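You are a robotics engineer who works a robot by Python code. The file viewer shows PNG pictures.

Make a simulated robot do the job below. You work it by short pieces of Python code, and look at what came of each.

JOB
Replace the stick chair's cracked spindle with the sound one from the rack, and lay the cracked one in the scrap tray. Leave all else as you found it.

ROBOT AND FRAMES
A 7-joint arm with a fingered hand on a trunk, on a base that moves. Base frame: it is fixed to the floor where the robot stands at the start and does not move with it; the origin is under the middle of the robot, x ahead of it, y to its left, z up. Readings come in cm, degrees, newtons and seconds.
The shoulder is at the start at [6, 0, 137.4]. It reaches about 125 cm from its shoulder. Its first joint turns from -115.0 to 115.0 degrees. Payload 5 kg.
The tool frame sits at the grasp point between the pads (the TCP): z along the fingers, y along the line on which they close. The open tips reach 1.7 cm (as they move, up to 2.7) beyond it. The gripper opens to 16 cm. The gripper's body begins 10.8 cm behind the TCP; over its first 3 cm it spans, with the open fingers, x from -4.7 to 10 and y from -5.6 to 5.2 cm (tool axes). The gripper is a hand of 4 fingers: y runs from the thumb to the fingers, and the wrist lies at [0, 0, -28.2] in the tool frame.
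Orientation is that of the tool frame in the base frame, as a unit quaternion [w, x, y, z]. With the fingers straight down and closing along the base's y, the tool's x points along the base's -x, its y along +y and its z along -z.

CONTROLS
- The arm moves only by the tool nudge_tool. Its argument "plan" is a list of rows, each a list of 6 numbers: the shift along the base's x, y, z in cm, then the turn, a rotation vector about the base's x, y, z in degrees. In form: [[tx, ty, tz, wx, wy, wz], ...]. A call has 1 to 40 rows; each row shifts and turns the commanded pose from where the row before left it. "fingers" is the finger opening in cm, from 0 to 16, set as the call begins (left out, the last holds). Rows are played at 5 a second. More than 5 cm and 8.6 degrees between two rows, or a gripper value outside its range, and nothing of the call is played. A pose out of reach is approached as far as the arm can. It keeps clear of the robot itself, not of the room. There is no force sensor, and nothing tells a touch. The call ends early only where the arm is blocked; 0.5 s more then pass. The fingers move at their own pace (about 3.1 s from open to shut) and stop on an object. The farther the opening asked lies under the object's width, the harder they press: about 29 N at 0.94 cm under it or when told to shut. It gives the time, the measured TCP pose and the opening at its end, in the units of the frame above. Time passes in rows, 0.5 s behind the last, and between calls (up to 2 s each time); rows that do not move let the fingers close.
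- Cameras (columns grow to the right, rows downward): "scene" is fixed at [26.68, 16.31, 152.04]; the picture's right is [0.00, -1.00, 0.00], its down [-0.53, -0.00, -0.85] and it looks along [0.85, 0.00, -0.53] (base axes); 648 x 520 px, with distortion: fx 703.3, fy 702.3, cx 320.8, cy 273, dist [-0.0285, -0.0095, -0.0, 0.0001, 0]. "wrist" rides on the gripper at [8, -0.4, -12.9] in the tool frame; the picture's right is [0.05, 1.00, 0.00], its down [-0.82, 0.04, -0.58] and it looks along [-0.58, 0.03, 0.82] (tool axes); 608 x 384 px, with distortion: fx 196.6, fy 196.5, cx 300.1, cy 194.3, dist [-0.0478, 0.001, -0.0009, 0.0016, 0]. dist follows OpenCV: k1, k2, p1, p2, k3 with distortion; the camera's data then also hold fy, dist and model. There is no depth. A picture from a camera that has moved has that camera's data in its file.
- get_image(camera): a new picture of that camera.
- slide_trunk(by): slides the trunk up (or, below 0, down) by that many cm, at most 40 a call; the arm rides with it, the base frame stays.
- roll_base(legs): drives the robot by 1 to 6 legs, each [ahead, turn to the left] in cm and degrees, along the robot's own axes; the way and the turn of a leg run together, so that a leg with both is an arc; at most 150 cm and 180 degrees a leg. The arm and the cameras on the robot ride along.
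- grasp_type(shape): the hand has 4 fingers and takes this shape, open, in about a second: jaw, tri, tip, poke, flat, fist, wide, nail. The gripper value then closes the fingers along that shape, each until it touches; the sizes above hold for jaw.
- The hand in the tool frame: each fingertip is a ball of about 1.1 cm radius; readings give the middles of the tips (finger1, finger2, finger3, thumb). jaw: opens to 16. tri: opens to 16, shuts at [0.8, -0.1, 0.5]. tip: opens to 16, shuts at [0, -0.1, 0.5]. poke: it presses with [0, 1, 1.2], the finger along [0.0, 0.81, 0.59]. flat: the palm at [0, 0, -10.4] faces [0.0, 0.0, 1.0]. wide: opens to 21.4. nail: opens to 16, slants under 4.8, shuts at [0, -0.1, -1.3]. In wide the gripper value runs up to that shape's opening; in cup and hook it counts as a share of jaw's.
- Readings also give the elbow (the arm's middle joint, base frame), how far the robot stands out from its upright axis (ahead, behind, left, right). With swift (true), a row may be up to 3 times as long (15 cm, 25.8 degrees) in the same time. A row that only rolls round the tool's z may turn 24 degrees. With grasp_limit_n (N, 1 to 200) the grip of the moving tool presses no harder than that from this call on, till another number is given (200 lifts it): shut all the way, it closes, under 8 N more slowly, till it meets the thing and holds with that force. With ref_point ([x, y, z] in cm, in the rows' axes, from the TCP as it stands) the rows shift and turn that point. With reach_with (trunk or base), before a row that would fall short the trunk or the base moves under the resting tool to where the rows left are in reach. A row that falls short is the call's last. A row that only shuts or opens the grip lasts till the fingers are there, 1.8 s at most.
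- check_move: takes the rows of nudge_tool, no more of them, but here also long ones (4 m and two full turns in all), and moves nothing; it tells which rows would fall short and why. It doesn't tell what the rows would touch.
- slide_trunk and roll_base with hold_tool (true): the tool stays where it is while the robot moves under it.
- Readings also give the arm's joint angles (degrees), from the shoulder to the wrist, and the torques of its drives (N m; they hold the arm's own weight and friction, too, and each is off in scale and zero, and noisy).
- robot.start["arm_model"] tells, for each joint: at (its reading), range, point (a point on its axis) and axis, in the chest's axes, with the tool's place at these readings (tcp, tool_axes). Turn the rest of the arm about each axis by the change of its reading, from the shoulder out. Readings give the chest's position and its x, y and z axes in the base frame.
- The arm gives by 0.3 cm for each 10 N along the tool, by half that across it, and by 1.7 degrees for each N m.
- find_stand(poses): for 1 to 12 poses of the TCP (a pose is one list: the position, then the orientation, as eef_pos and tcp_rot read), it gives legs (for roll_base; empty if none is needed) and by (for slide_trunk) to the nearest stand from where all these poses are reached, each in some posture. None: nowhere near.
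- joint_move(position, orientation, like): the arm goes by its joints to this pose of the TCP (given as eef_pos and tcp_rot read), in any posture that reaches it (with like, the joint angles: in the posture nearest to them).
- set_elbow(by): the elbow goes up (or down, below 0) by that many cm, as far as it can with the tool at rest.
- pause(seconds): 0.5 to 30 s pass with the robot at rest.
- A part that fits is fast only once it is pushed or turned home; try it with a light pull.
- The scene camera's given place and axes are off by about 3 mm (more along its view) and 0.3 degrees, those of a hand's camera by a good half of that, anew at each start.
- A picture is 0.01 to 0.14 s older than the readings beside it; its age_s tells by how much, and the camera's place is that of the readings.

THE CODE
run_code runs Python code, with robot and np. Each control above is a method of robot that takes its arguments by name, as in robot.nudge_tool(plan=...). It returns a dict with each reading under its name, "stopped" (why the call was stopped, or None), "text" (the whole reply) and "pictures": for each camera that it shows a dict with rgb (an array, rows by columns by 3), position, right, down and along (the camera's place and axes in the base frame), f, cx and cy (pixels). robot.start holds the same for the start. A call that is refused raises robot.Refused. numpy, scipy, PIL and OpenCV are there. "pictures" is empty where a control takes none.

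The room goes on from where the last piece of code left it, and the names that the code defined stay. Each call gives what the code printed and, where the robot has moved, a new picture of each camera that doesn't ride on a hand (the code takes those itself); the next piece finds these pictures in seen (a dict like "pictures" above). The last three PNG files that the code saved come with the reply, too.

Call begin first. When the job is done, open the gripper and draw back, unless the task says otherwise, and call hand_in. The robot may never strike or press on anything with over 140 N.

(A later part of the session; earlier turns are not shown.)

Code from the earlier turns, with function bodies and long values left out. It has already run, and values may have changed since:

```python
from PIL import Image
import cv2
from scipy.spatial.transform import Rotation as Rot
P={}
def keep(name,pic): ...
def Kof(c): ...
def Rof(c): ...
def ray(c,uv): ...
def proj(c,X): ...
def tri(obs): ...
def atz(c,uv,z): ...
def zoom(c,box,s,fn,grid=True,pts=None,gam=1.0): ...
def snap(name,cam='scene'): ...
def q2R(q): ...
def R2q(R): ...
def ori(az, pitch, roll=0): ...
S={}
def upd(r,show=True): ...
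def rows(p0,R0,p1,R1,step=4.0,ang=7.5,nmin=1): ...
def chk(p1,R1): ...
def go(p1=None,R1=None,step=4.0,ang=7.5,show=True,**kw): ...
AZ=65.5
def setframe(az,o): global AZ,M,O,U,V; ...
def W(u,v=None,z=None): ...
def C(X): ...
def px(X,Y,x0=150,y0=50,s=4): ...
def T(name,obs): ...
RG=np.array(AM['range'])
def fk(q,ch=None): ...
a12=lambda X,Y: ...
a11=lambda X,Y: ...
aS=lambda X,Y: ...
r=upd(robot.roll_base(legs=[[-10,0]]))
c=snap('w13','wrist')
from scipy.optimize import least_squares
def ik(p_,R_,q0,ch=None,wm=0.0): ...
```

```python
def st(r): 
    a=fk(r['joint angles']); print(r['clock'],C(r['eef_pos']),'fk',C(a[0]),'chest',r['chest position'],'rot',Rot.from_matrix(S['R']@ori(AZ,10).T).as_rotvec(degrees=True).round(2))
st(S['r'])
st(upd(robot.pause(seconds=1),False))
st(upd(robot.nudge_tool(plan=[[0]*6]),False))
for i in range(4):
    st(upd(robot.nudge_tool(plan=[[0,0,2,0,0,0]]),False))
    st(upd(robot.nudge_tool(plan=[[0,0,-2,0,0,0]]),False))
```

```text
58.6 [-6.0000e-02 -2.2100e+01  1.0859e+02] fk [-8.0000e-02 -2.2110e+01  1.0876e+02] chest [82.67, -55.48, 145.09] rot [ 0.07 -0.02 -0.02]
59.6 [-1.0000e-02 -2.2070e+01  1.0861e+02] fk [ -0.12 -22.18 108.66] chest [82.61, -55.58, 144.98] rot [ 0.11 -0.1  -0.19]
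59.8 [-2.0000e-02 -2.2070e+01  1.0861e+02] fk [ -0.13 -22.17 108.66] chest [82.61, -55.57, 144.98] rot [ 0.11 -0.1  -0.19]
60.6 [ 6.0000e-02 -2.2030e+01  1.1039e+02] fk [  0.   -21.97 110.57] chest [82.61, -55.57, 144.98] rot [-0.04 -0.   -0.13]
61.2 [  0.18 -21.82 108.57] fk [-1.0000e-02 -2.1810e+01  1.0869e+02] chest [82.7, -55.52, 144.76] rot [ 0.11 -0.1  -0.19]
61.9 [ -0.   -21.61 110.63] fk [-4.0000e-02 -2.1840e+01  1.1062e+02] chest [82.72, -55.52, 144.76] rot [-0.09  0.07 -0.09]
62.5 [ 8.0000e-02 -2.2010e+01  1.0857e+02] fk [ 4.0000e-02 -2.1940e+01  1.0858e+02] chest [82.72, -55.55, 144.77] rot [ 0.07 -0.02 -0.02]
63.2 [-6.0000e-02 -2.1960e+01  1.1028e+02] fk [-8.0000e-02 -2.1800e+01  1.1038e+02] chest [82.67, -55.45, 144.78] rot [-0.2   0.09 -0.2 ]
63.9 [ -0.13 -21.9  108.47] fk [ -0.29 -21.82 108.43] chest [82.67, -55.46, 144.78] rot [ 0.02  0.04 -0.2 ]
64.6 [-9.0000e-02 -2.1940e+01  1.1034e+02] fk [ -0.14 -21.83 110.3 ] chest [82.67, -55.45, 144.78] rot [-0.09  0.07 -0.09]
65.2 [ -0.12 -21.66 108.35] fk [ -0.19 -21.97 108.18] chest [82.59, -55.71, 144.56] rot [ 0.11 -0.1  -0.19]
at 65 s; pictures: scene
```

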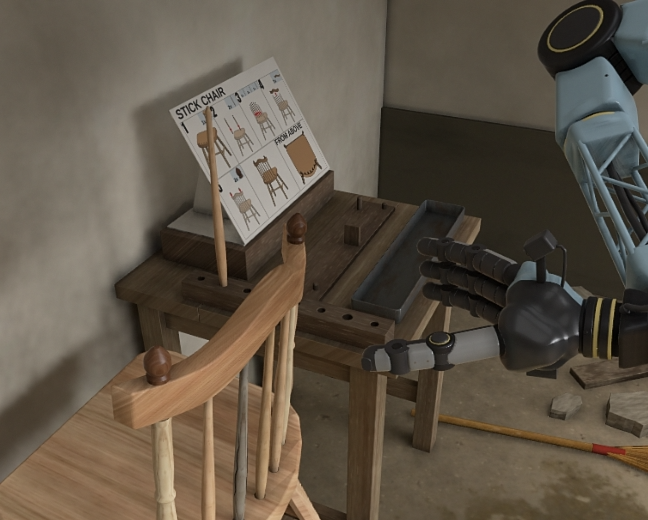

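```python
np.set_printoptions(suppress=True,precision=2,linewidth=160)
def sync(p_=None,R_=None):
    S['cp']=S['p'].copy() if p_ is None else np.array(p_,float); S['cR']=S['R'].copy() if R_ is None else R_.copy()
def err():
    return (S['p']-S['cp'])@M, Rot.from_matrix(S['R']@S['cR'].T).as_rotvec(degrees=True)@M
def show(r=None):
    r=S['r']; e,ea=err()
    print('t',r['clock'],'uvz',C(S['p']),'err',e,ea,'w',r['width'],'J',r['joint angles'],'T',r['joint torques'],r['stopped'] or '')
def mv(p1=None,R1=None,step=4.0,ang=7.5,tol=0.8,tola=2.5,wait=0,quiet=False,**kw):
    p1=S['cp'] if p1 is None else np.array(p1,float); R1=S['cR'] if R1 is None else R1
    pl=rows(S['cp'],S['cR'],p1,R1,step,ang)+[[0.]*6]*wait
    while pl:
        r=upd(robot.nudge_tool(plan=pl[:40],**kw),False); pl=pl[40:]
        if r['stopped'] or 'out of reach' in r['text']:
            print(r['text']); sync(); raise RuntimeError('stopped')
    sync(p1,R1)
    if not quiet: show()
    e,ea=err()
    if np.linalg.norm(e)>tol or np.linalg.norm(ea)>tola:
        print(r['text']); raise RuntimeError('off')
    return r
def jm(p1,R1,like=None):
    kw={} if like is None else {'like':[float(x) for x in like]}
    r=upd(robot.joint_move(position=[float(x) for x in p1],orientation=R2q(R1),**kw),False); sync(p1,R1); show(); return r
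sync(W(0,-21.9,108.5),ori(AZ,10))
mv(W(8,-24,124),ori(AZ,25))
for tgt in [(W(8,-24,124),ori(AZ,25)),(W(-5,-4,90),ori(AZ,6)),(W(0,0,120),ori(AZ,60))]:
    print(ik(tgt[0],tgt[1],np.array([30,70,20,120,-16,-80,20.]),wm=0.3))
```

```text
clock: 66.2
eef_pos: [92.12, 4.74, 115.27]
tcp_rot: [-0.322, 0.673, 0.435, 0.504]
width: 16.01
shape: jaw
fingertips: [[3.0, 9.03, 0.66], [-0.05, 8.98, 0.6], [-3.03, 8.95, 0.62], [-0.02, -9.28, 0.45]]
joint angles: [37.8, 105.5, 58.3, 145.0, 164.3, 109.2, -169.8]
joint torques: [0.22, -28.04, 12.68, 7.32, -2.2, 0.16, 0.23]
elbow: [126.35, -26.06, 129.06]
out of reach, approached as far as the arm can: row 3 (row 3: the arm would meet the robot's body; short by 2.7 cm and 2.0 degrees)
joints allow a turn about the tool's z of: [0.0, 0.0]
trunk travel left (down, up): [-80.2, 18.8]
robot x, y, heading: [82.83, -55.53, 63.9]
stands out: [61.4, 31.0, 35.0, 35.0]
chest position: [82.68, -55.48, 144.59]
chest axes: [[0.4397, 0.8981, -0.0003], [-0.8981, 0.4397, -0.0005], [-0.0003, 0.0004, 1.0]]
Traceback (most recent call last):
  File "code18", line 27, in <module>
    mv(W(8,-24,124),ori(AZ,25))
    ~~^^^^^^^^^^^^^^^^^^^^^^^^^
  File "code18", line 16, in mv
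    print(r['text']); sync(); raise RuntimeError('stopped')
                              ^^^^^^^^^^^^^^^^^^^^^^^^^^^^^
RuntimeError: stopped
at 66 s; pictures: scene
```

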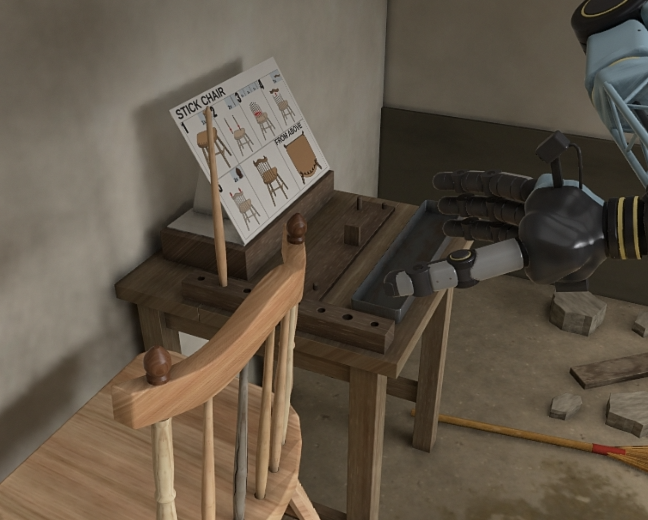

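```python
upd(robot.slide_trunk(by=15)); sync()
for tgt in [(W(10,-8,132),ori(AZ,45)),(W(-5,-4,90),ori(AZ,6)),(W(0,0,120),ori(AZ,60))]:
    print(ik(tgt[0],tgt[1],np.array([30,70,20,120,-16,-80,20.]),wm=0.3))
q,_=ik(W(10,-8,132),ori(AZ,45),np.array([30,70,20,120,-16,-80,20.]),wm=0.3)
jm(W(10,-8,132),ori(AZ,45),q)
c=snap('w14','wrist'); zoom(c,(100,20,500,320),3.5,'b.png')
```

```text
t 68.4 p [92.12, 4.52, 130.27] q [-0.322, 0.673, 0.434, 0.505] w 16.01 J [38.0, 105.9, 58.1, 144.9, 163.9, 109.2, -170.0] T [-0.04, -26.72, 12.19, 7.12, -1.94, 0.18, 0.17] stop None
(array([ 29.6,  53.9,  50.6, 129.6,  38.4, -51.3,  36.6]), np.float64(0.0))
(array([  5.5, 122.1,  40.3,  70.9, -22.1, -87. ,  51.7]), np.float64(0.0))
(array([ 21.7,  75.8,  57.9, 104. ,  60.9, -53.4,   6.1]), np.float64(0.0))
t 76.1 uvz [ 10.04  -7.88 131.95] err [ 0.04  0.12 -0.05] [-0.15  0.01 -0.14] w 16.01 J [28.7, 53.0, 49.7, 129.5, 38.6, -50.6, 37.5] T [-0.47, -32.33, 10.56, -5.07, -0.99, -1.05, 0.18]
at 76 s; pictures: scene, b.png
```

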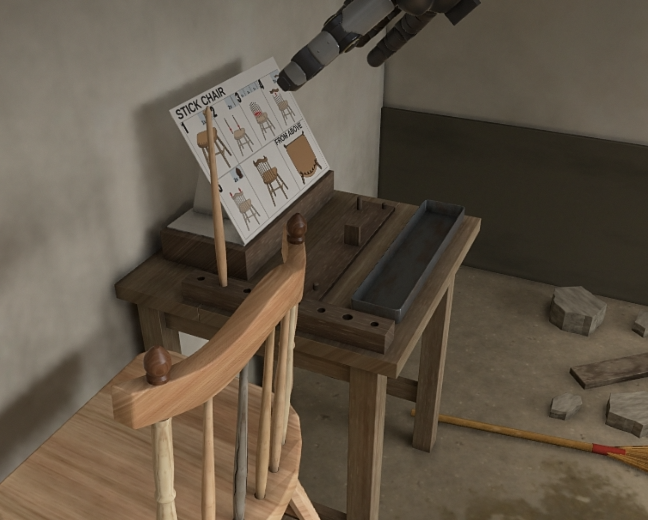

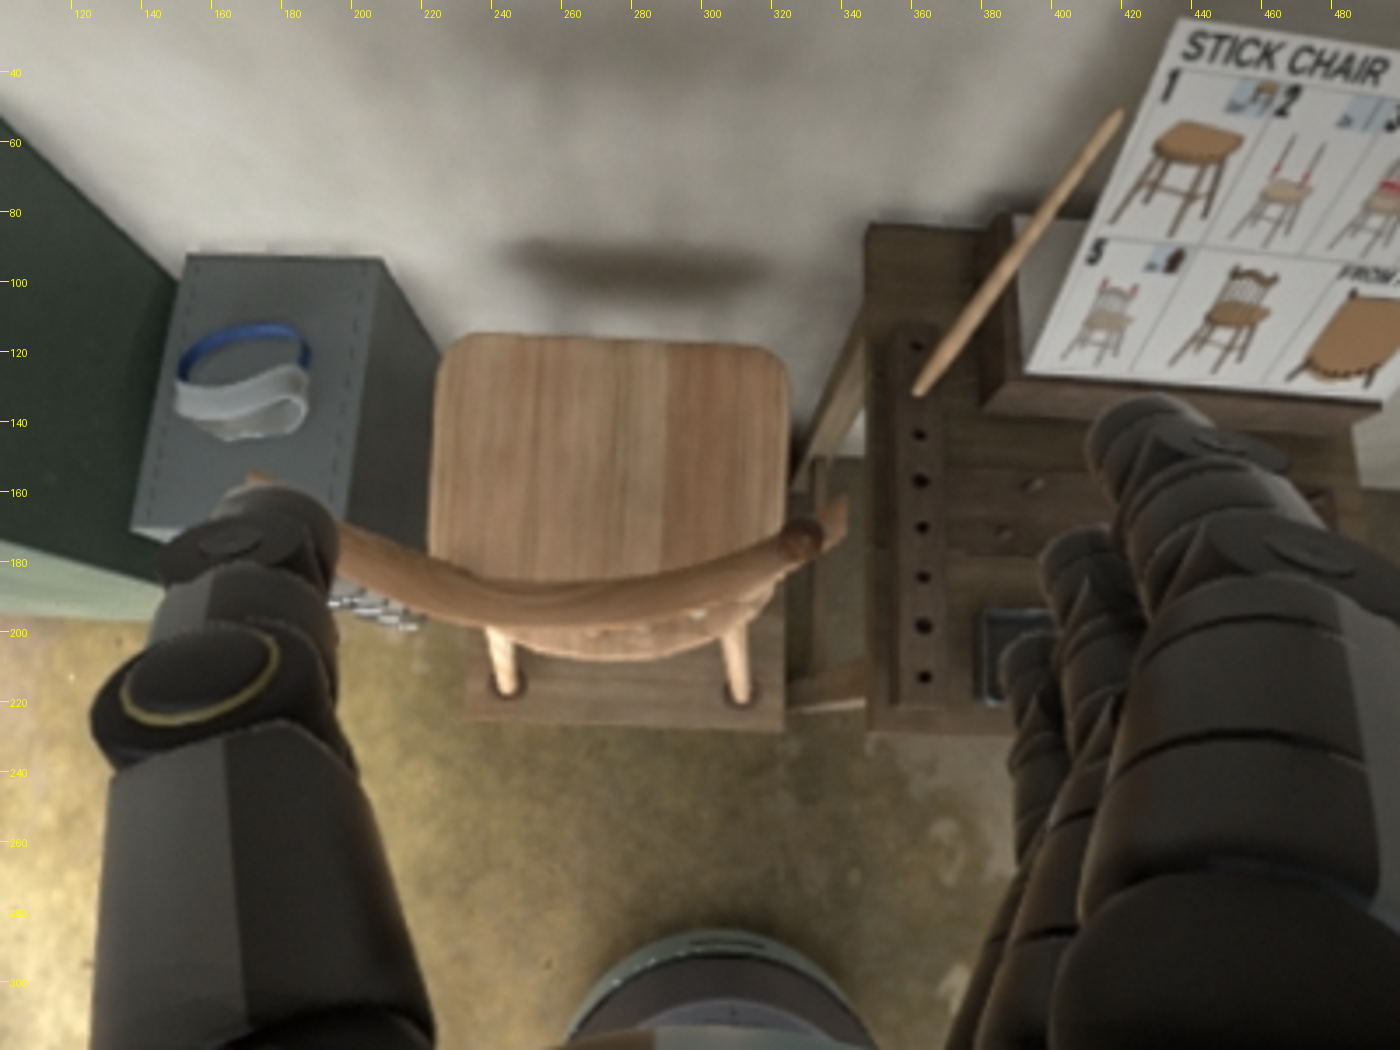

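```python
mv(W(2,-2,116),ori(AZ,45))
c=snap('w15','wrist')
ims=[]
for sh in ['tri','tip','jaw']:
    r=upd(robot.grasp_type(shape=sh),False); print(sh,r['width'],r['fingertips'])
    for f in [7,5,3,1.5]:
        r=upd(robot.nudge_tool(plan=[[0]*6],fingers=f),False); print(f,r['width'],r['fingertips'])
        if f==3:
            ims.append(np.hstack([snap('tmp','wrist')['rgb'],snap('tmp')['rgb'][:384]]))
Image.fromarray(np.vstack(ims)).save('a.png')
zoom('w15',(0,0,608,384),2,'b.png')
```

```text
t 77.7 uvz [  1.86  -1.66 115.97] err [-0.14  0.34 -0.03] [-0.15  0.01 -0.14] w 16.01 J [15.5, 73.4, 42.9, 111.4, 32.4, -55.8, 38.0] T [-0.03, -39.39, 13.84, -3.32, -1.27, -1.2, 0.12] 
tri 16.01 [[3.0, 9.03, 0.66], [-0.05, 8.98, 0.6], [-2.94, 12.31, -1.31], [-0.02, -9.28, 0.45]]
7 7.01 [[2.96, 4.5, 0.61], [0.01, 4.47, 0.62], [-2.96, 12.03, -1.19], [-0.02, -4.79, 0.43]]
5 4.95 [[3.01, 3.61, 0.57], [-0.04, 3.59, 0.58], [-3.04, 11.85, -1.06], [-0.04, -3.78, 0.4]]
3 3.01 [[2.98, 2.57, 0.6], [0.04, 2.6, 0.61], [-2.94, 12.45, -1.38], [-0.06, -2.67, 0.39]]
1.5 1.53 [[2.93, 1.84, 0.61], [0.0, 1.76, 0.66], [-2.96, 12.22, -1.18], [0.0, -2.07, 0.46]]
tip 15.93 [[2.94, 11.4, -0.65], [-0.04, 8.92, 0.63], [-2.95, 12.08, -1.31], [0.03, -8.88, 0.66]]
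7 6.97 [[3.02, 12.36, -1.35], [0.05, 4.38, 0.64], [-3.01, 11.82, -0.93], [0.04, -4.92, 0.37]]
5 4.89 [[2.96, 12.32, -1.38], [0.04, 3.5, 0.6], [-2.93, 12.1, -1.05], [0.01, -3.75, 0.38]]
3 2.85 [[3.06, 12.35, -1.36], [-0.01, 2.58, 0.58], [-3.0, 12.35, -1.34], [0.0, -2.73, 0.38]]
1.5 1.39 [[3.01, 11.97, -1.12], [-0.1, 1.77, 0.55], [-3.04, 12.0, -1.21], [-0.07, -1.91, 0.37]]
jaw 15.94 [[3.02, 8.92, 0.95], [-0.05, 8.73, 0.74], [-3.07, 9.1, 0.56], [0.04, -8.95, 0.61]]
7 6.24 [[3.01, 4.07, 0.55], [0.09, 4.08, 0.59], [-3.01, 4.14, 0.6], [-0.02, -4.3, 0.33]]
5 4.73 [[2.99, 3.43, 0.55], [-0.02, 3.4, 0.6], [-2.97, 3.51, 0.61], [0.0, -3.52, 0.42]]
3 3.0 [[3.02, 2.65, 0.62], [0.02, 2.65, 0.58], [-2.97, 2.56, 0.52], [0.01, -2.63, 0.43]]
1.5 1.64 [[3.09, 1.66, 0.5], [-0.07, 1.6, 0.6], [-3.09, 1.78, 0.57], [-0.07, -1.94, 0.31]]
at 101 s; pictures: scene, a.png, b.png
```

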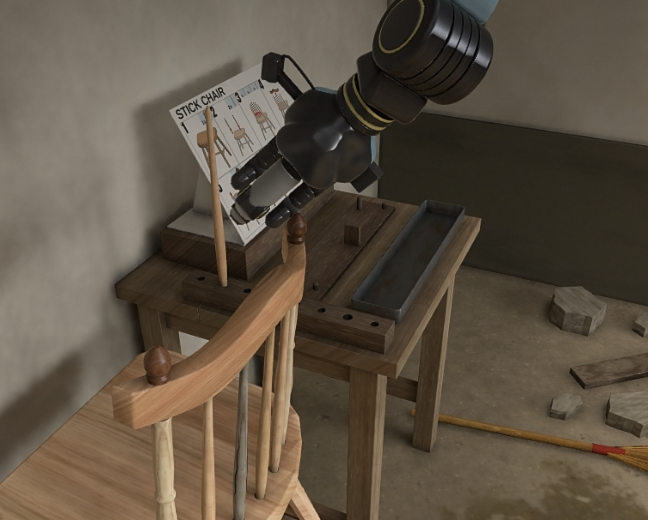

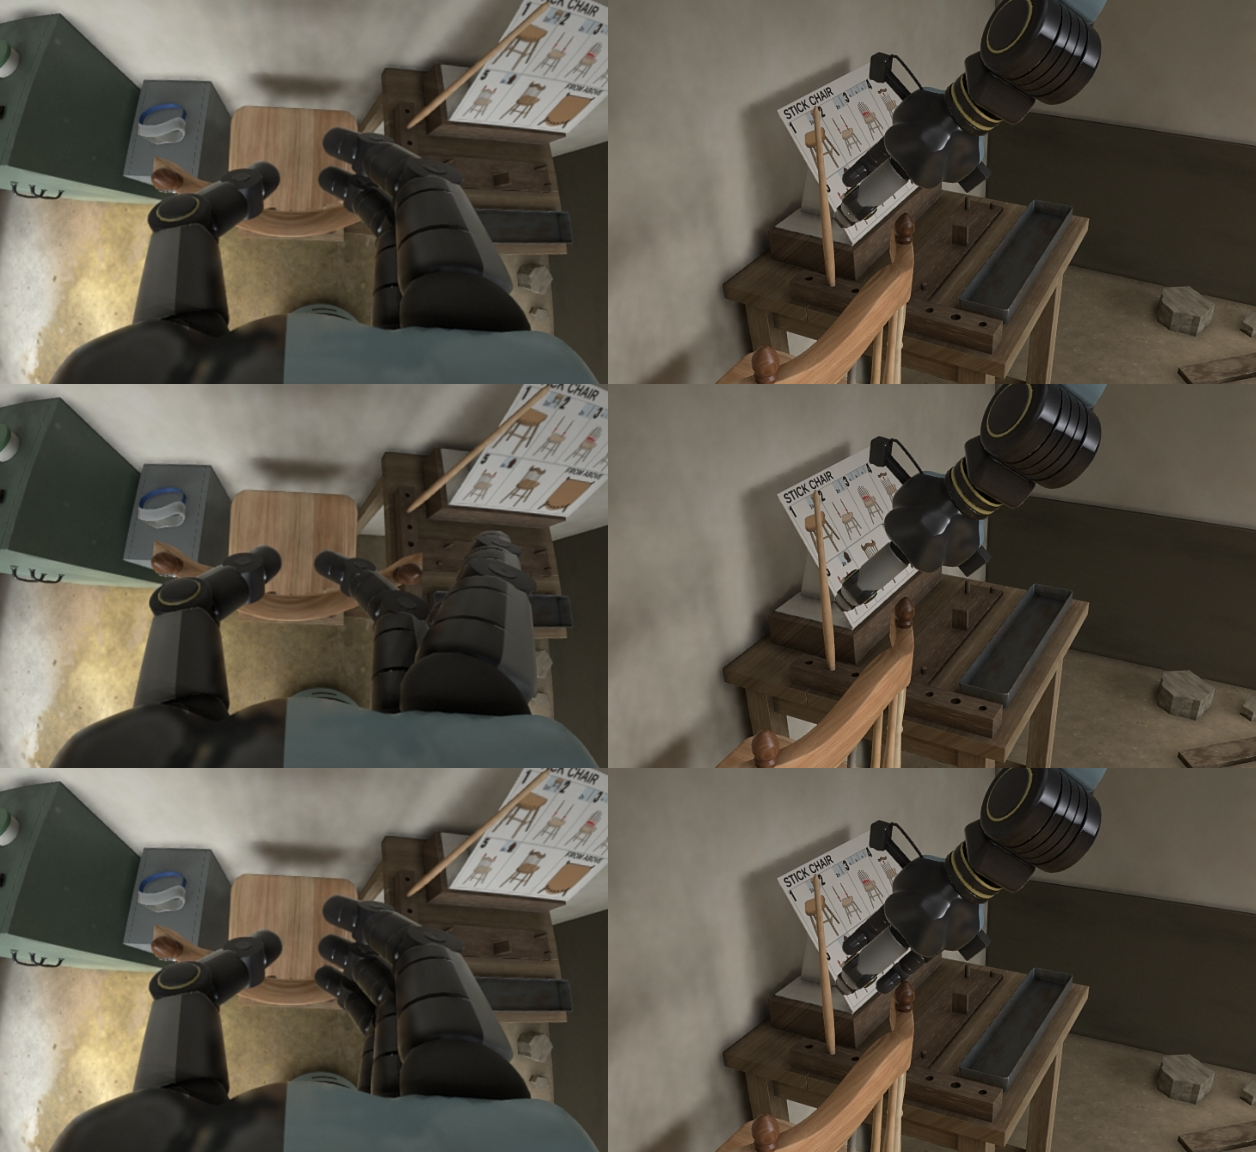

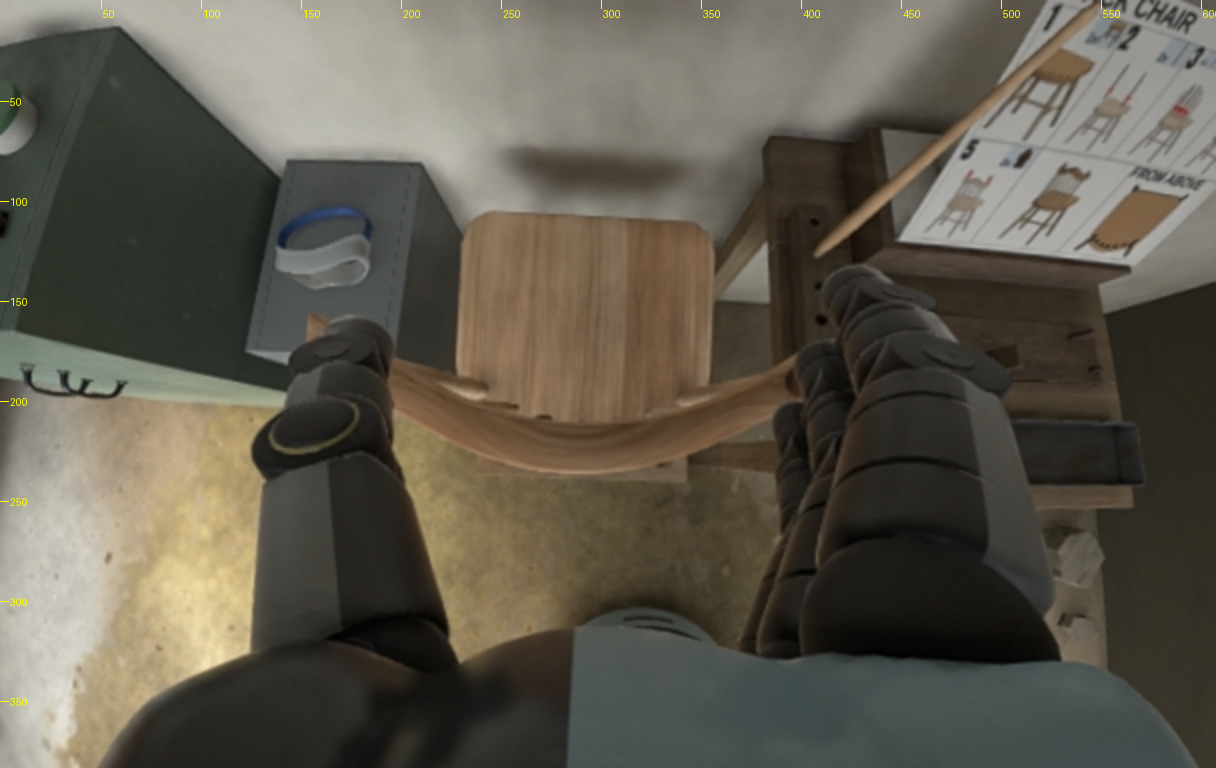

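```python
upd(robot.nudge_tool(plan=[[0]*6],fingers=16),False)
mv(W(20,-14,120),ori(AZ+20,30))
upd(robot.slide_trunk(by=-10),False); sync()
mv(W(27,-14,106),ori(AZ+55,5))
c=snap('w16','wrist'); zoom(c,(150,20,450,320),4,'a.png')
mv(W(33,-4,106),ori(AZ+80,5))
c=snap('w17','wrist'); zoom(c,(150,20,450,320),4,'b.png')
```

```text
t 105.6 uvz [ 19.85 -13.91 120.12] err [-0.15  0.09  0.12] [0.   0.05 0.04] w 15.9 J [46.9, 71.5, 34.4, 132.8, -24.7, -54.3, 45.0] T [0.95, -33.13, 11.28, 1.83, -1.44, -1.63, 0.38] 
t 109.8 uvz [ 26.86 -13.72 105.78] err [-0.14  0.28 -0.22] [ 0.11 -0.13  0.17] w 15.9 J [54.2, 85.4, 24.2, 99.4, -109.1, -60.8, 93.8] T [-0.51, -40.27, 9.86, 0.14, 0.0, -2.12, 0.15] 
t 111.1 uvz [ 32.92  -3.65 105.69] err [-0.08  0.35 -0.31] [-0.12 -0.26  0.24] w 15.9 J [39.4, 91.5, 18.5, 58.0, -129.1, -87.6, 125.2] T [-2.67, -49.93, 7.82, -7.43, 1.31, -2.11, 0.12]
at 111 s; pictures: scene, a.png, b.png
```

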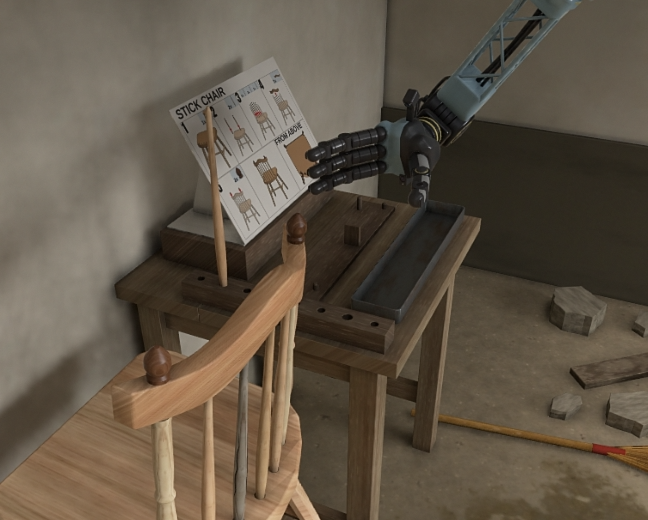

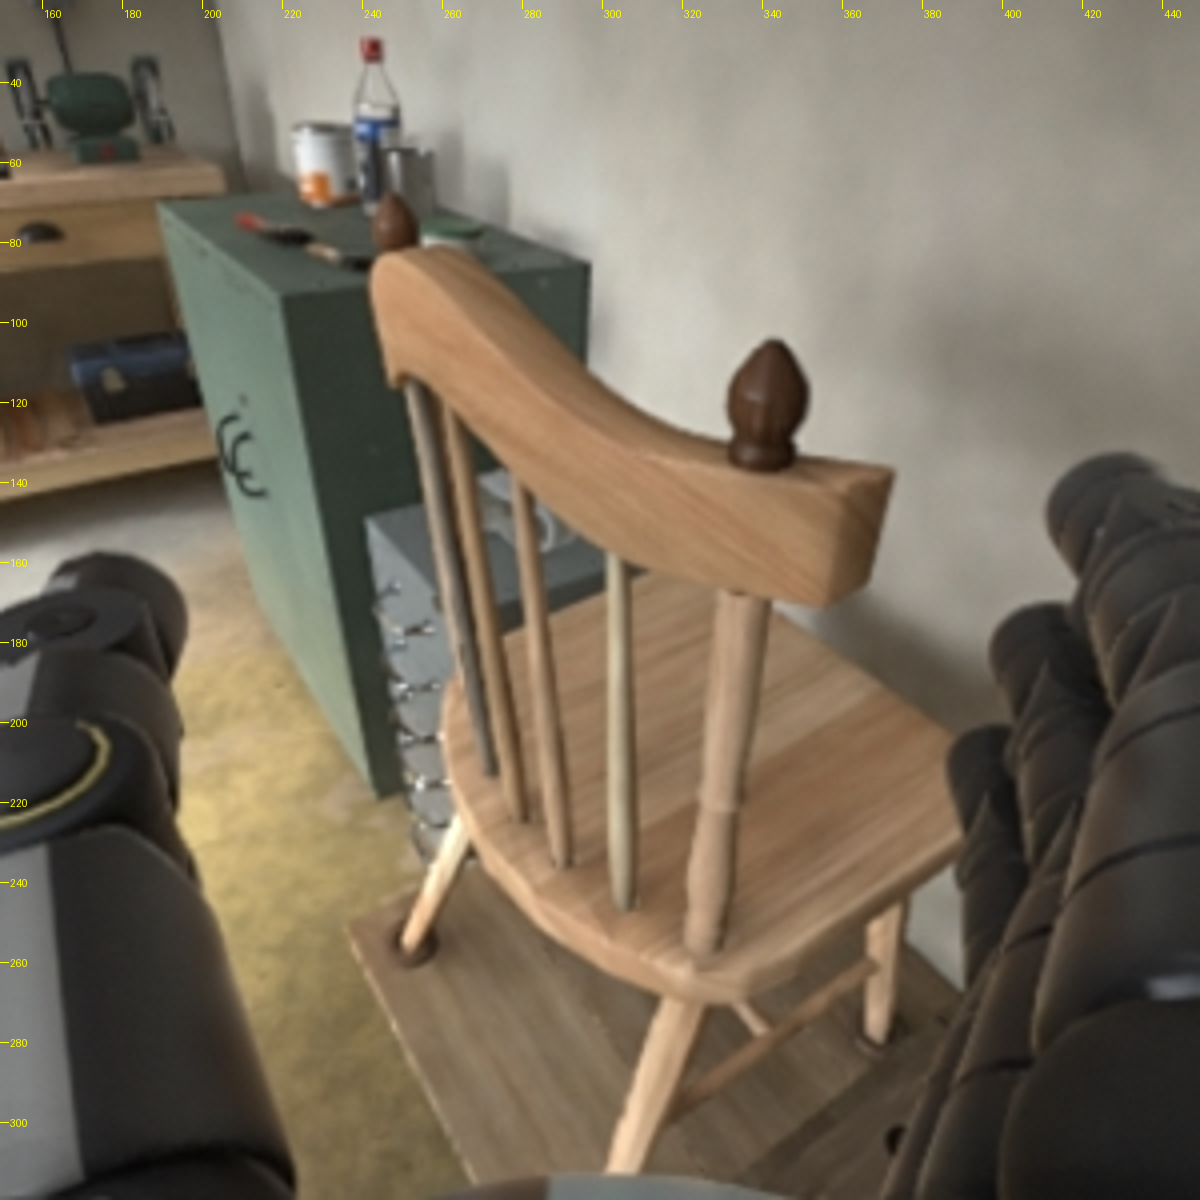

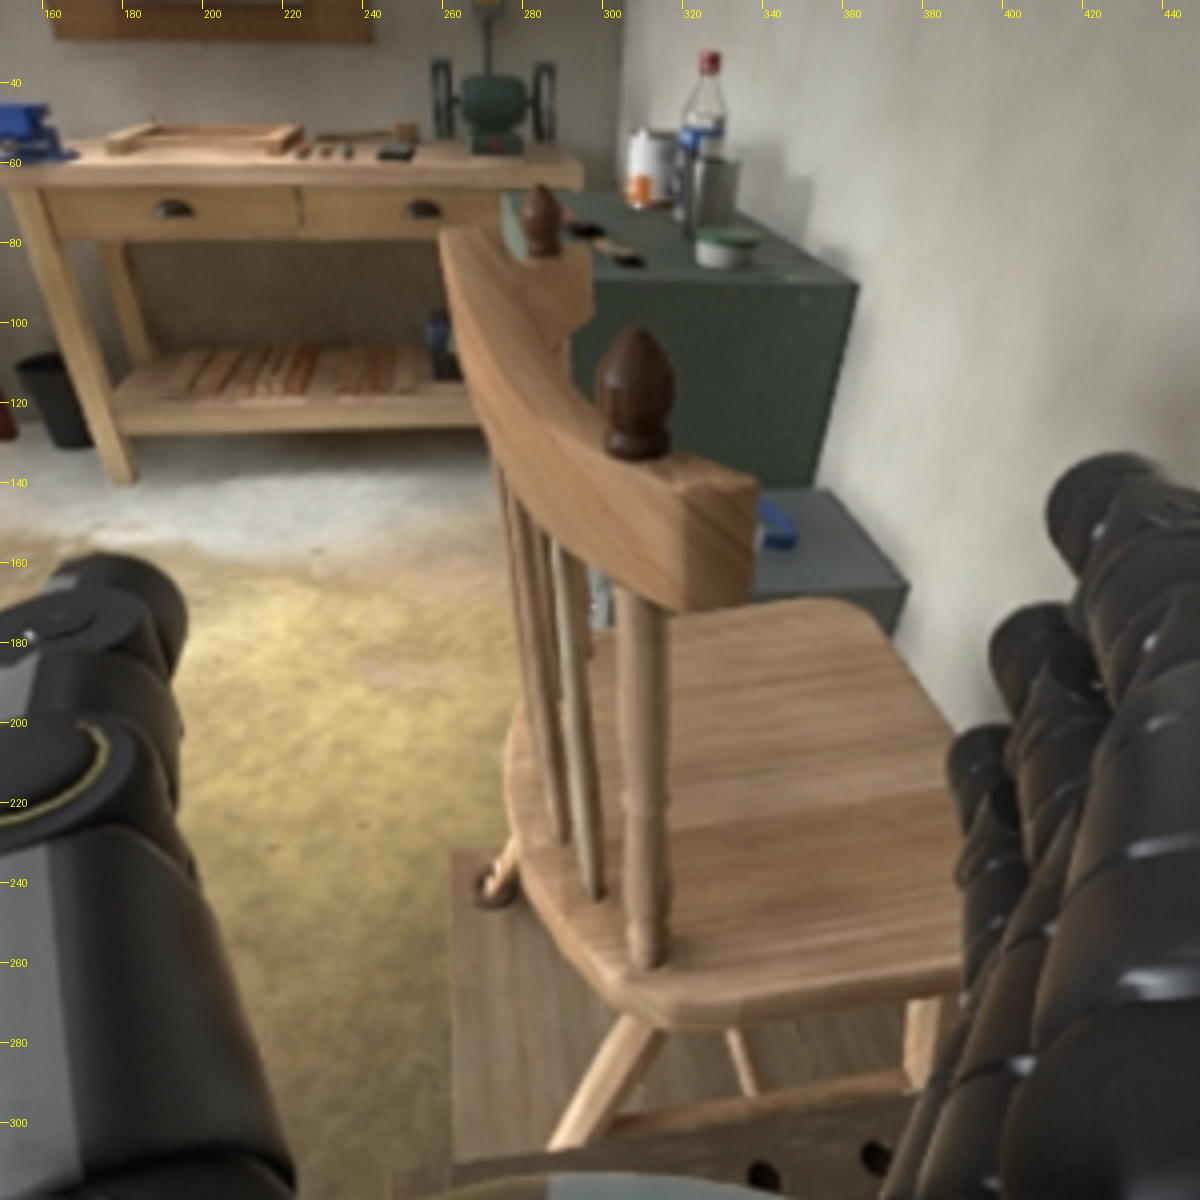

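```python
import itertools, copy
from scipy.sparse import lil_matrix
names=[k for k in P if k.startswith('w')]
stack=np.array([P[k]['rgb'].astype(float).mean(2) for k in names])
mask=np.full((384,608),255,np.uint8)
cv2.fillPoly(mask,[np.array([(135,175),(160,152),(200,152),(200,215),(232,322),(280,308),(365,320),(383,200),(395,165),(408,128),(445,128),(512,185),(535,325),(608,360),(608,384),(40,384),(60,345),(120,320),(122,215)])],0)
sift=cv2.SIFT_create(contrastThreshold=0.015)
FE={}
def feats(k):
    g=cv2.cvtColor(P[k]['rgb'],cv2.COLOR_RGB2GRAY); g=cv2.createCLAHE(2.0,(4,4)).apply(g)
    g2=cv2.resize(g,None,fx=2,fy=2,interpolation=cv2.INTER_CUBIC)
    m=cv2.resize(mask,None,fx=2,fy=2) if k[0]=='w' else None
    kp,de=sift.detectAndCompute(g2,m)
    uv=np.array([((q.pt[0]-0.25+.5)/2-.5,(q.pt[1]-0.25+.5)/2-.5) for q in kp])
    n=cv2.undistortPointsIter(uv[:,None],Kof(P[k]),P[k]['dist'],None,None,(3,50,1e-9))[:,0]
    d=np.c_[n,np.ones(len(n))]@Rof(P[k]); d/=np.linalg.norm(d,axis=1)[:,None]
    de=np.sqrt(de/de.sum(1)[:,None])
    FE[k]=(uv,d,de.astype(np.float32))
for k in names+['s0']: feats(k)
par={}
def find(a):
    while par.setdefault(a,a)!=a: a=par[a]
    return a
nm=0
for a,b in itertools.combinations(names+['s0'],2):
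    t=P[b]['position']-P[a]['position']
    if np.linalg.norm(t)<3: continue
    t/=np.linalg.norm(t)
    ms=cv2.BFMatcher().knnMatch(FE[a][2],FE[b][2],k=2)
    for m,m2 in ms:
        if m.distance<0.75*m2.distance:
            da,db=FE[a][1][m.queryIdx],FE[b][1][m.trainIdx]
            n=np.cross(t,da); n/=np.linalg.norm(n)
            if abs(n@db)<0.012:
                par[find((a,m.queryIdx))]=find((b,m.trainIdx)); nm+=1
tr={}
for k in list(par): tr.setdefault(find(k),[]).append(k)
TR=[]
for v in tr.values():
    if len(set(a for a,_ in v))<len(v) or len(v)<3: continue
    obs=[(a,FE[a][0][i]) for a,i in v]
    X,e=tri(obs)
    if np.abs(e).max()<3 and all((X-P[a]['position'])@P[a]['along']>5 for a,_ in obs): TR.append(obs)
print(nm,len(TR),{k:sum(any(a==k for a,_ in o) for o in TR) for k in names+['s0']})
```

```text
6290 968 {'w0': 237, 'w1': 157, 'w2': 259, 'w3': 258, 'w4': 147, 'w5': 318, 'w6': 121, 'w7': 192, 'w8': 181, 'w9': 132, 'w10': 81, 'w11': 174, 'w12': 205, 'w13': 203, 'w14': 350, 'w15': 309, 'w16': 65, 'w17': 83, 's0': 108}
at 111 s; pictures: none, as the robot has not moved
```

```python
def BA(TR,cams,iters=8,verbose=True):
    # params: hand-eye(6), per-camera(6); Schur solve
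    ci={k:i for i,k in enumerate(cams)}; nC=6+6*len(cams); x=np.zeros(nC)
    pr=np.zeros(nC); pr[:3]=0.2; pr[3:6]=np.radians(0.2)
    for k,i in ci.items():
        pr[6+6*i:9+6*i]=0.13 if k[0]=='w' else 0.4; pr[9+6*i:12+6*i]=np.radians(0.12 if k[0]=='w' else 0.3)
    def pose(k,x):
        i=ci[k]; d=x[6+6*i:12+6*i]+(x[:6] if k[0]=='w' else 0)
        R0=Rot.from_matrix(Rof(P0[k]).T).as_matrix()
        return P0[k]['position']+R0@d[:3], R0@Rot.from_rotvec(d[3:]).as_matrix()
    Xs=[tri(o)[0].astype(float) for o in TR]
    N=[[cv2.undistortPointsIter(np.array([[uv]],float),Kof(P[k]),P[k]['dist'],None,None,(3,50,1e-9))[0,0] for k,uv in o] for o in TR]
    for it in range(iters):
        PS={k:pose(k,x) for k in cams}
        H=np.diag(1/pr**2); g=-x/pr**2; keepv=[]; res=[]
        for o,n,X in zip(TR,N,Xs):
            Jc=np.zeros((2*len(o),nC));Jp=np.zeros((2*len(o),3));rr=np.zeros(2*len(o))
            for j,((k,uv),nn) in enumerate(zip(o,n)):
                c0,R=PS[k];Y=R.T@(X-c0);f=P[k]['f']
                e=(Y[:2]/Y[2]-nn)*f; res.append(np.linalg.norm(e))
                sg=0.35 if k[0]=='w' else 0.6
                wv=1/sg/np.sqrt(1+(e@e)/sg**2/2)
                D=f/Y[2]*np.array([[1,0,-Y[0]/Y[2]],[0,1,-Y[1]/Y[2]]])*wv
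                sk=np.array([[0,-Y[2],Y[1]],[Y[2],0,-Y[0]],[-Y[1],Y[0],0]])
                J=np.c_[-D,D@sk]; i=ci[k]
                Jc[2*j:2*j+2,6+6*i:12+6*i]=J
                if k[0]=='w': Jc[2*j:2*j+2,:6]=J
                Jp[2*j:2*j+2]=D@R.T; rr[2*j:2*j+2]=e*wv
            A=np.linalg.inv(Jp.T@Jp+1e-6*np.eye(3));B=Jc.T@Jp
            H+=Jc.T@Jc-B@A@B.T; g+=-Jc.T@rr+B@A@Jp.T@rr; keepv.append((A,B,Jp.T@rr))
        dx=np.linalg.solve(H,g); x+=dx
        Xs=[X+A@(-b-B.T@dx) for X,(A,B,b) in zip(Xs,keepv)]
    if verbose: print('median res',np.median(res))
    sd=np.sqrt(np.diag(np.linalg.inv(H)))
    return x,sd,{k:pose(k,x) for k in cams},Xs
P0=copy.deepcopy(P)
cams=names+['s0']
x,sd,PS,Xs=BA(TR,cams)
print('handeye',x[:3],np.degrees(x[3:6]),'sd',sd[:3],np.degrees(sd[3:6]))
for i,k in enumerate(cams): print(k,x[6+6*i:9+6*i],np.degrees(x[9+6*i:12+6*i]))
print(sd[-6:-3],np.degrees(sd[-3:]))
```

```text
median res 0.16245200345408548
handeye [0.31 0.08 0.11] [-0.23 -0.01  0.03] sd [0.07 0.07 0.08] [0.04 0.04 0.05]
w0 [ 0.01 -0.07 -0.14] [-0.07  0.06 -0.05]
w1 [ 0.1  -0.02  0.17] [-0.03  0.05  0.13]
w2 [-0.06  0.02 -0.04] [ 0.18 -0.29 -0.29]
w3 [-0.04 -0.04 -0.05] [ 0.06 -0.    0.07]
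w4 [ 0.04 -0.04 -0.05] [-0.15  0.01  0.02]
w5 [0.01 0.05 0.02] [0.   0.05 0.07]
w6 [-0.01  0.07  0.22] [-0.16 -0.03 -0.12]
w7 [ 0.11 -0.03 -0.11] [0.14 0.01 0.14]
w8 [ 0.07 -0.1  -0.02] [-0.01  0.12 -0.05]
w9 [-0.12  0.15  0.03] [-0.02 -0.06  0.06]
w10 [0.   0.01 0.03] [-0.04  0.01  0.02]
w11 [ 0.04  0.01 -0.14] [ 0.11 -0.04  0.02]
w12 [-0.09 -0.01  0.03] [-0.06  0.11 -0.03]
w13 [0.11 0.01 0.1 ] [0.01 0.1  0.09]
w14 [ 0.07  0.12 -0.01] [-0.   -0.05  0.03]
w15 [-0.13 -0.1  -0.08] [-0.04  0.08  0.02]
w16 [0.03 0.09 0.03] [ 0.01 -0.05  0.04]
w17 [-0.04 -0.12  0.07] [ 0.   -0.07 -0.15]
s0 [ 0.1  -0.12 -0.32] [-0.12  0.03  0.19]
[0.19 0.21 0.16] [0.07 0.07 0.07]
at 111 s; pictures: none, as the robot has not moved
```

```python
HE=x[:6].copy(); SC=PS['s0']
def setpose(c,p_,R_): c['position']=p_.copy(); c['right'],c['down'],c['along']=R_.T.copy()
for k in cams: setpose(P[k],*PS[k])
def snap(name,cam='scene'):
    r=robot.get_image(camera=cam); c=keep(name,r['pictures'][cam]); P0[name]=copy.deepcopy(c)
    if cam=='scene': setpose(c,*SC)
    else:
        R0=Rot.from_matrix(Rof(c).T).as_matrix(); setpose(c,c['position']+R0@HE[:3],R0@Rot.from_rotvec(HE[3:]).as_matrix())
    c['tp']=S['p'].copy(); c['tR']=S['R'].copy(); c['cp']=S['cp'].copy(); c['cR']=S['cR'].copy(); c['tips']=np.array(S['r']['fingertips'])
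    return c
def ball(c,X,r,n=24):
    d=X-c['position'];L=np.linalg.norm(d);d=d/L;a=np.cross(d,[0.3,0.5,0.8]);a/=np.linalg.norm(a);b=np.cross(d,a)
    return [X+r*(np.cos(t)*a+np.sin(t)*b)/np.sqrt(1-(r/L)**2) for t in np.linspace(0,2*np.pi,n,endpoint=False)]
upd(robot.grasp_type(shape='tip'),False)
upd(robot.nudge_tool(plan=[[0]*6]*3,fingers=3),False); upd(robot.pause(seconds=1),False)
c=snap('cal','wrist'); print(c['tips'])
pts=sum([ball(c,c['tp']+c['tR']@t,1.1) for t in c['tips'][[1,3]]],[])
zoom(c,(220,130,380,230),8,'a.png',pts=pts,gam=0.7)
b16=lambda X,Y:('w16',px(X,Y,150,20,4)); b17=lambda X,Y:('w17',px(X,Y,150,20,4)); b13=lambda X,Y:('w13',px(X,Y,150,20,4))
fL=T('finL',[a12(88,200),a11(78,187),aS(268,626),b13(534,298),b16(392,195),b17(541,186)])
fR=T('finR',[a12(1222,254),a11(1048,212),aS(832,96),b16(773,343),b17(638,330)])
def line(name,obs,z0=70,z1=100):
    # obs: list of (cam,uv) on the axis
    def f(x):
        A=W(x[0],x[1],z0);B=W(x[2],x[3],z1);d=(B-A)/np.linalg.norm(B-A);out=[]
        for c,uv in obs:
            o,r=ray(c,uv);n=np.cross(r,d);out.append((A-o)@n/np.linalg.norm(n))
        return out
    s=least_squares(f,[0,0,0,0.]); x=s.x
    print(name,x,'lean u,v',np.degrees(np.arctan((x[2:]-x[:2])/(z1-z0))),'res',s.fun); return x
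line('postR',[b16(744,600),b16(706,945),b17(642,615),b17(648,955),a11(1009,490),a11(964,805),a12(1073,575),a12(927,905)])
line('postL',[b13(534,570),b13(540,880),aS(286,935),aS(306,1300),a12(392,890)])
line('sp5',[b16(618,565),b16(623,895),b17(566,560),b17(594,890),a11(873,512),a11(881,835),a12(966,578),a12(844,940)])
line('sp4',[b16(523,495),b16(562,855),a11(707,480),a11(794,855),a12(826,535),a12(751,965),aS(783,505),aS(737,1110)])
line('sp3',[b16(452,425),b16(519,812),a12(646,492),a12(653,970),aS(722,570),aS(681,1215),b13(1015,585),b13(790,945)])
line('sp2',[b16(420,390),b16(488,765),a12(465,518),a12(559,960),aS(617,730),aS(596,1300),b13(836,605),b13(706,935)])
line('sp1',[a12(330,550),a12(468,928),aS(474,860),aS(473,1300),b13(672,615),b13(623,910)])
```

```text
[[ 2.97 12.5  -1.54]
 [-0.02  2.62  0.62]
 [-3.   12.44 -1.6 ]
 [ 0.06 -2.8   0.41]]
finL [-15.81   0.47 107.21] [[-0.2, 0.0], [1.1, 0.2], [-0.2, 0.3], [-0.0, 0.6], [0.0, -0.3], [-0.2, -0.2]]
finR [ 17.24   0.31 107.21] [[-1.2, -0.1], [0.1, 0.5], [0.4, -0.4], [0.8, -0.1], [-0.7, 0.1]]
postR [17.39  4.01 17.16  1.05] lean u,v [-0.42 -5.63] res [ 0.06 -0.05 -0.04 -0.03 -0.04  0.19  0.   -0.17]
postL [-16.04   4.15 -15.94   1.05] lean u,v [ 0.2  -5.89] res [-0. -0. -0.  0.  0.]
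sp5 [11.7   1.21 11.68 -1.63] lean u,v [-0.03 -5.39] res [ 0.11  0.04 -0.1  -0.09 -0.02  0.09 -0.04 -0.12]
sp4 [ 6.15 -0.36  6.16 -3.34] lean u,v [ 0.02 -5.68] res [ 0.07  0.06 -0.03  0.03 -0.03 -0.1   0.07  0.1 ]
sp3 [ 0.67 -0.91  0.69 -4.04] lean u,v [ 0.04 -5.97] res [ 0.14  0.04 -0.06  0.04  0.2   0.14 -0.09 -0.15]
sp2 [-4.88 -0.43 -4.83 -3.37] lean u,v [ 0.09 -5.59] res [ 0.08  0.19 -0.03 -0.1   0.1   0.19 -0.05 -0.07]
sp1 [-10.37   1.42 -10.35  -1.62] lean u,v [ 0.04 -5.78] res [ 0.02  0.08 -0.    0.09 -0.03 -0.11]
at 117 s; pictures: scene, a.png
```

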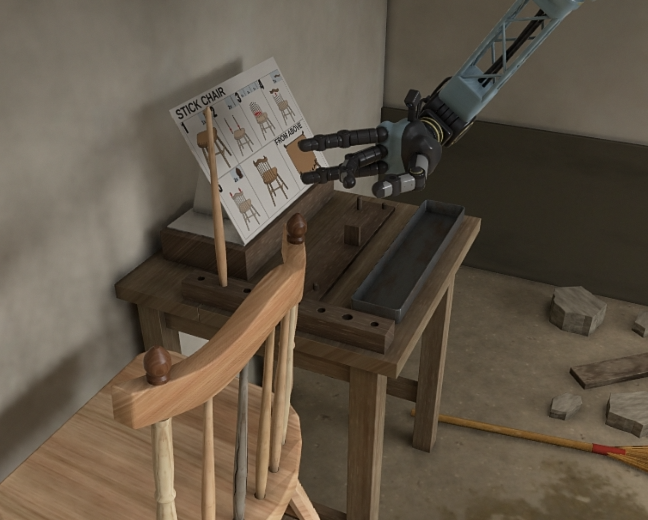

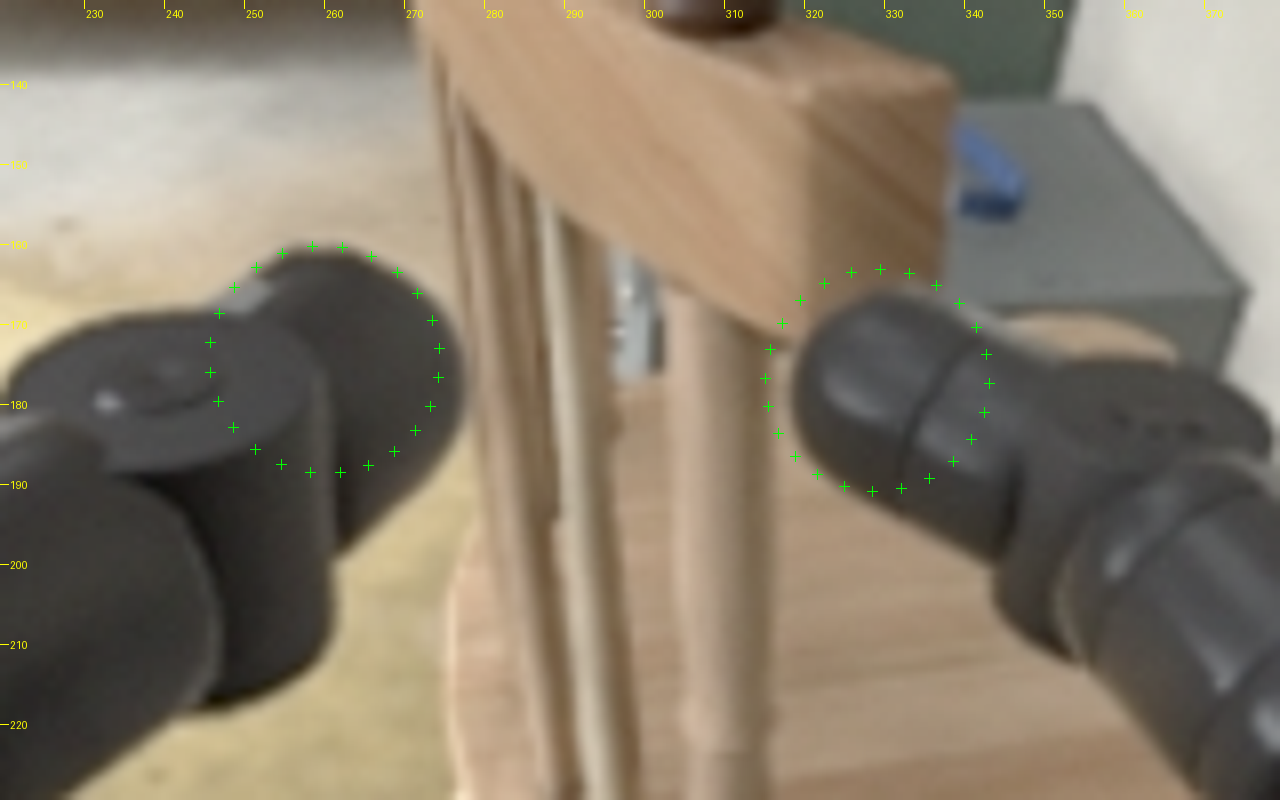

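```python
import inspect
src_prior=np.array([0.18,-0.02,0.05,0,0,0])
def BA2(TR,cams,iters=8):
    # shift the nominal mount by the fingertip-based prior, tight sigma
    global P0
    P0b=P0; P0=copy.deepcopy(P0b)
    for k in cams:
        if k[0]=='w': P0[k]['position']=P0[k]['position']+Rof(P0[k]).T@src_prior[:3]
    out=BAp(TR,cams,iters); P0=P0b; return out
def BAp(TR,cams,iters=8):
    ci={k:i for i,k in enumerate(cams)}; nC=6+6*len(cams); x=np.zeros(nC)
    pr=np.zeros(nC); pr[:3]=[0.045,0.05,0.12]; pr[3:6]=np.radians(0.2)
    for k,i in ci.items():
        pr[6+6*i:9+6*i]=0.11 if k[0]=='w' else 0.35; pr[9+6*i:12+6*i]=np.radians(0.11 if k[0]=='w' else 0.3)
    def pose(k,x):
        i=ci[k]; d=x[6+6*i:12+6*i]+(x[:6] if k[0]=='w' else 0)
        R0=Rot.from_matrix(Rof(P0[k]).T).as_matrix()
        return P0[k]['position']+R0@d[:3], R0@Rot.from_rotvec(d[3:]).as_matrix()
    Xs=[tri(o)[0].astype(float) for o in TR]
    N=[[cv2.undistortPointsIter(np.array([[uv]],float),Kof(P[k]),P[k]['dist'],None,None,(3,50,1e-9))[0,0] for k,uv in o] for o in TR]
    for it in range(iters):
        PS={k:pose(k,x) for k in cams}
        H=np.diag(1/pr**2); g=-x/pr**2; keepv=[]; res=[]
        for o,n,X in zip(TR,N,Xs):
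            Jc=np.zeros((2*len(o),nC));Jp=np.zeros((2*len(o),3));rr=np.zeros(2*len(o))
            for j,((k,uv),nn) in enumerate(zip(o,n)):
                c0,R=PS[k];Y=R.T@(X-c0);f=P[k]['f']
                e=(Y[:2]/Y[2]-nn)*f; res.append(np.linalg.norm(e))
                sg=0.25 if k[0]=='w' else 0.5
                wv=1/sg/np.sqrt(1+(e@e)/sg**2/2)
                D=f/Y[2]*np.array([[1,0,-Y[0]/Y[2]],[0,1,-Y[1]/Y[2]]])*wv
                sk=np.array([[0,-Y[2],Y[1]],[Y[2],0,-Y[0]],[-Y[1],Y[0],0]])
                J=np.c_[-D,D@sk]; i=ci[k]
                Jc[2*j:2*j+2,6+6*i:12+6*i]=J
                if k[0]=='w': Jc[2*j:2*j+2,:6]=J
                Jp[2*j:2*j+2]=D@R.T; rr[2*j:2*j+2]=e*wv
            A=np.linalg.inv(Jp.T@Jp+1e-6*np.eye(3));B=Jc.T@Jp
            H+=Jc.T@Jc-B@A@B.T; g+=-Jc.T@rr+B@A@Jp.T@rr; keepv.append((A,B,Jp.T@rr))
        dx=np.linalg.solve(H,g); x+=dx
        Xs=[X+A@(-b-B.T@dx) for X,(A,B,b) in zip(Xs,keepv)]
    print('median res',np.median(res))
    return x,np.sqrt(np.diag(np.linalg.inv(H))),{k:pose(k,x) for k in cams},Xs
x,sd,PS,Xs=BA2(TR,cams)
HE=x[:6]+src_prior; SC=PS['s0']; print(HE[:3],np.degrees(HE[3:]),x[-6:-3],np.degrees(x[-3:]))
for k in cams: setpose(P[k],*PS[k])
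fL=T('finL',[a12(88,200),a11(78,187),aS(268,626),b13(534,298),b16(392,195),b17(541,186)])
fR=T('finR',[a12(1222,254),a11(1048,212),aS(832,96),b16(773,343),b17(638,330)])
d=fR-fL; print(np.degrees(np.arctan2(d[1],d[0]))+90,np.linalg.norm(d),(fL+fR)/2)
pegL=T('pegLtop',[('w8',px(534,316)),('w9',px(139,309))])
T('pegLbase',[('w8',px(537,376)),('w9',px(179,364))])
pegR=T('pegRtop',[('w10',px(657,330)),('w9',px(1005,351)),('s0',px(798,151,160,160,4))])
T('pegRbase',[('w10',px(650,387)),('w9',px(970,402)),('s0',px(798,196,160,160,4))])
T('sLtop',[('w8',px(445,463)),('s0',px(623,494,160,160,4))])
T('sRtop',[('w10',px(735,481)),('s0',px(896,174,160,160,4))])
T('h1',[('w8',px(273,60)),('s0',px(165,473,160,160,4))])
T('h3',[('w8',px(217,219)),('s0',px(348,523,160,160,4))])
T('spare top',[a12(1325,41),a11(1305,31),('s0',px(347,402,150,40,6))])
T('spare foot',[a11(1173,515),aS(536,380),('w8',px(247,140))])
zoom('w17',(285,95,335,145),20,'a.png',gam=0.6); zoom('w13',(258,85,308,135),20,'b.png',gam=0.7)
```

```text
median res 0.1504755996115011
[0.23 0.02 0.1 ] [-0.25  0.    0.01] [ 0.08 -0.09 -0.29] [-0.1   0.02  0.16]
finL [-15.84   0.44 107.24] [[-0.3, -0.0], [0.8, 0.1], [-0.1, 0.2], [0.1, 0.5], [-0.0, -0.3], [-0.1, -0.1]]
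finR [ 17.16   0.29 107.25] [[-1.1, -0.1], [-0.0, 0.5], [0.4, -0.4], [0.7, -0.2], [-0.6, 0.2]]
65.2442599440916 33.0029301729407 [ 99.    26.46 107.25]
pegLtop [47.58 15.78 78.53] [[-0.0, 0.2], [-0.0, -0.2]]
pegLbase [47.6  15.87 75.11] [[0.0, -0.5], [0.0, 0.5]]
pegRtop [80.51 15.74 78.51] [[0.1, 0.4], [-0.1, -0.5], [0.1, -0.0]]
pegRbase [80.53 15.6  75.46] [[0.1, -0.2], [-0.0, -0.3], [0.3, 0.2]]
sLtop [44.6  10.51 76.65] [[0.0, -0.6], [0.3, 0.3]]
sRtop [83.58 10.54 76.62] [[0.0, -0.3], [0.2, 0.1]]
h1 [34.66 30.67 78.39] [[0.0, -0.2], [0.1, 0.1]]
h3 [34.59 20.37 78.34] [[-0.0, 0.0], [-0.0, -0.0]]
spare top [ 34.77  25.66 113.59] [[-0.0, 0.3], [0.2, -0.5], [-0.1, 0.2]]
spare foot [34.73 25.38 78.26] [[-0.7, 0.1], [0.8, -0.2], [0.5, -0.5]]
at 117 s; pictures: a.png, b.png
```

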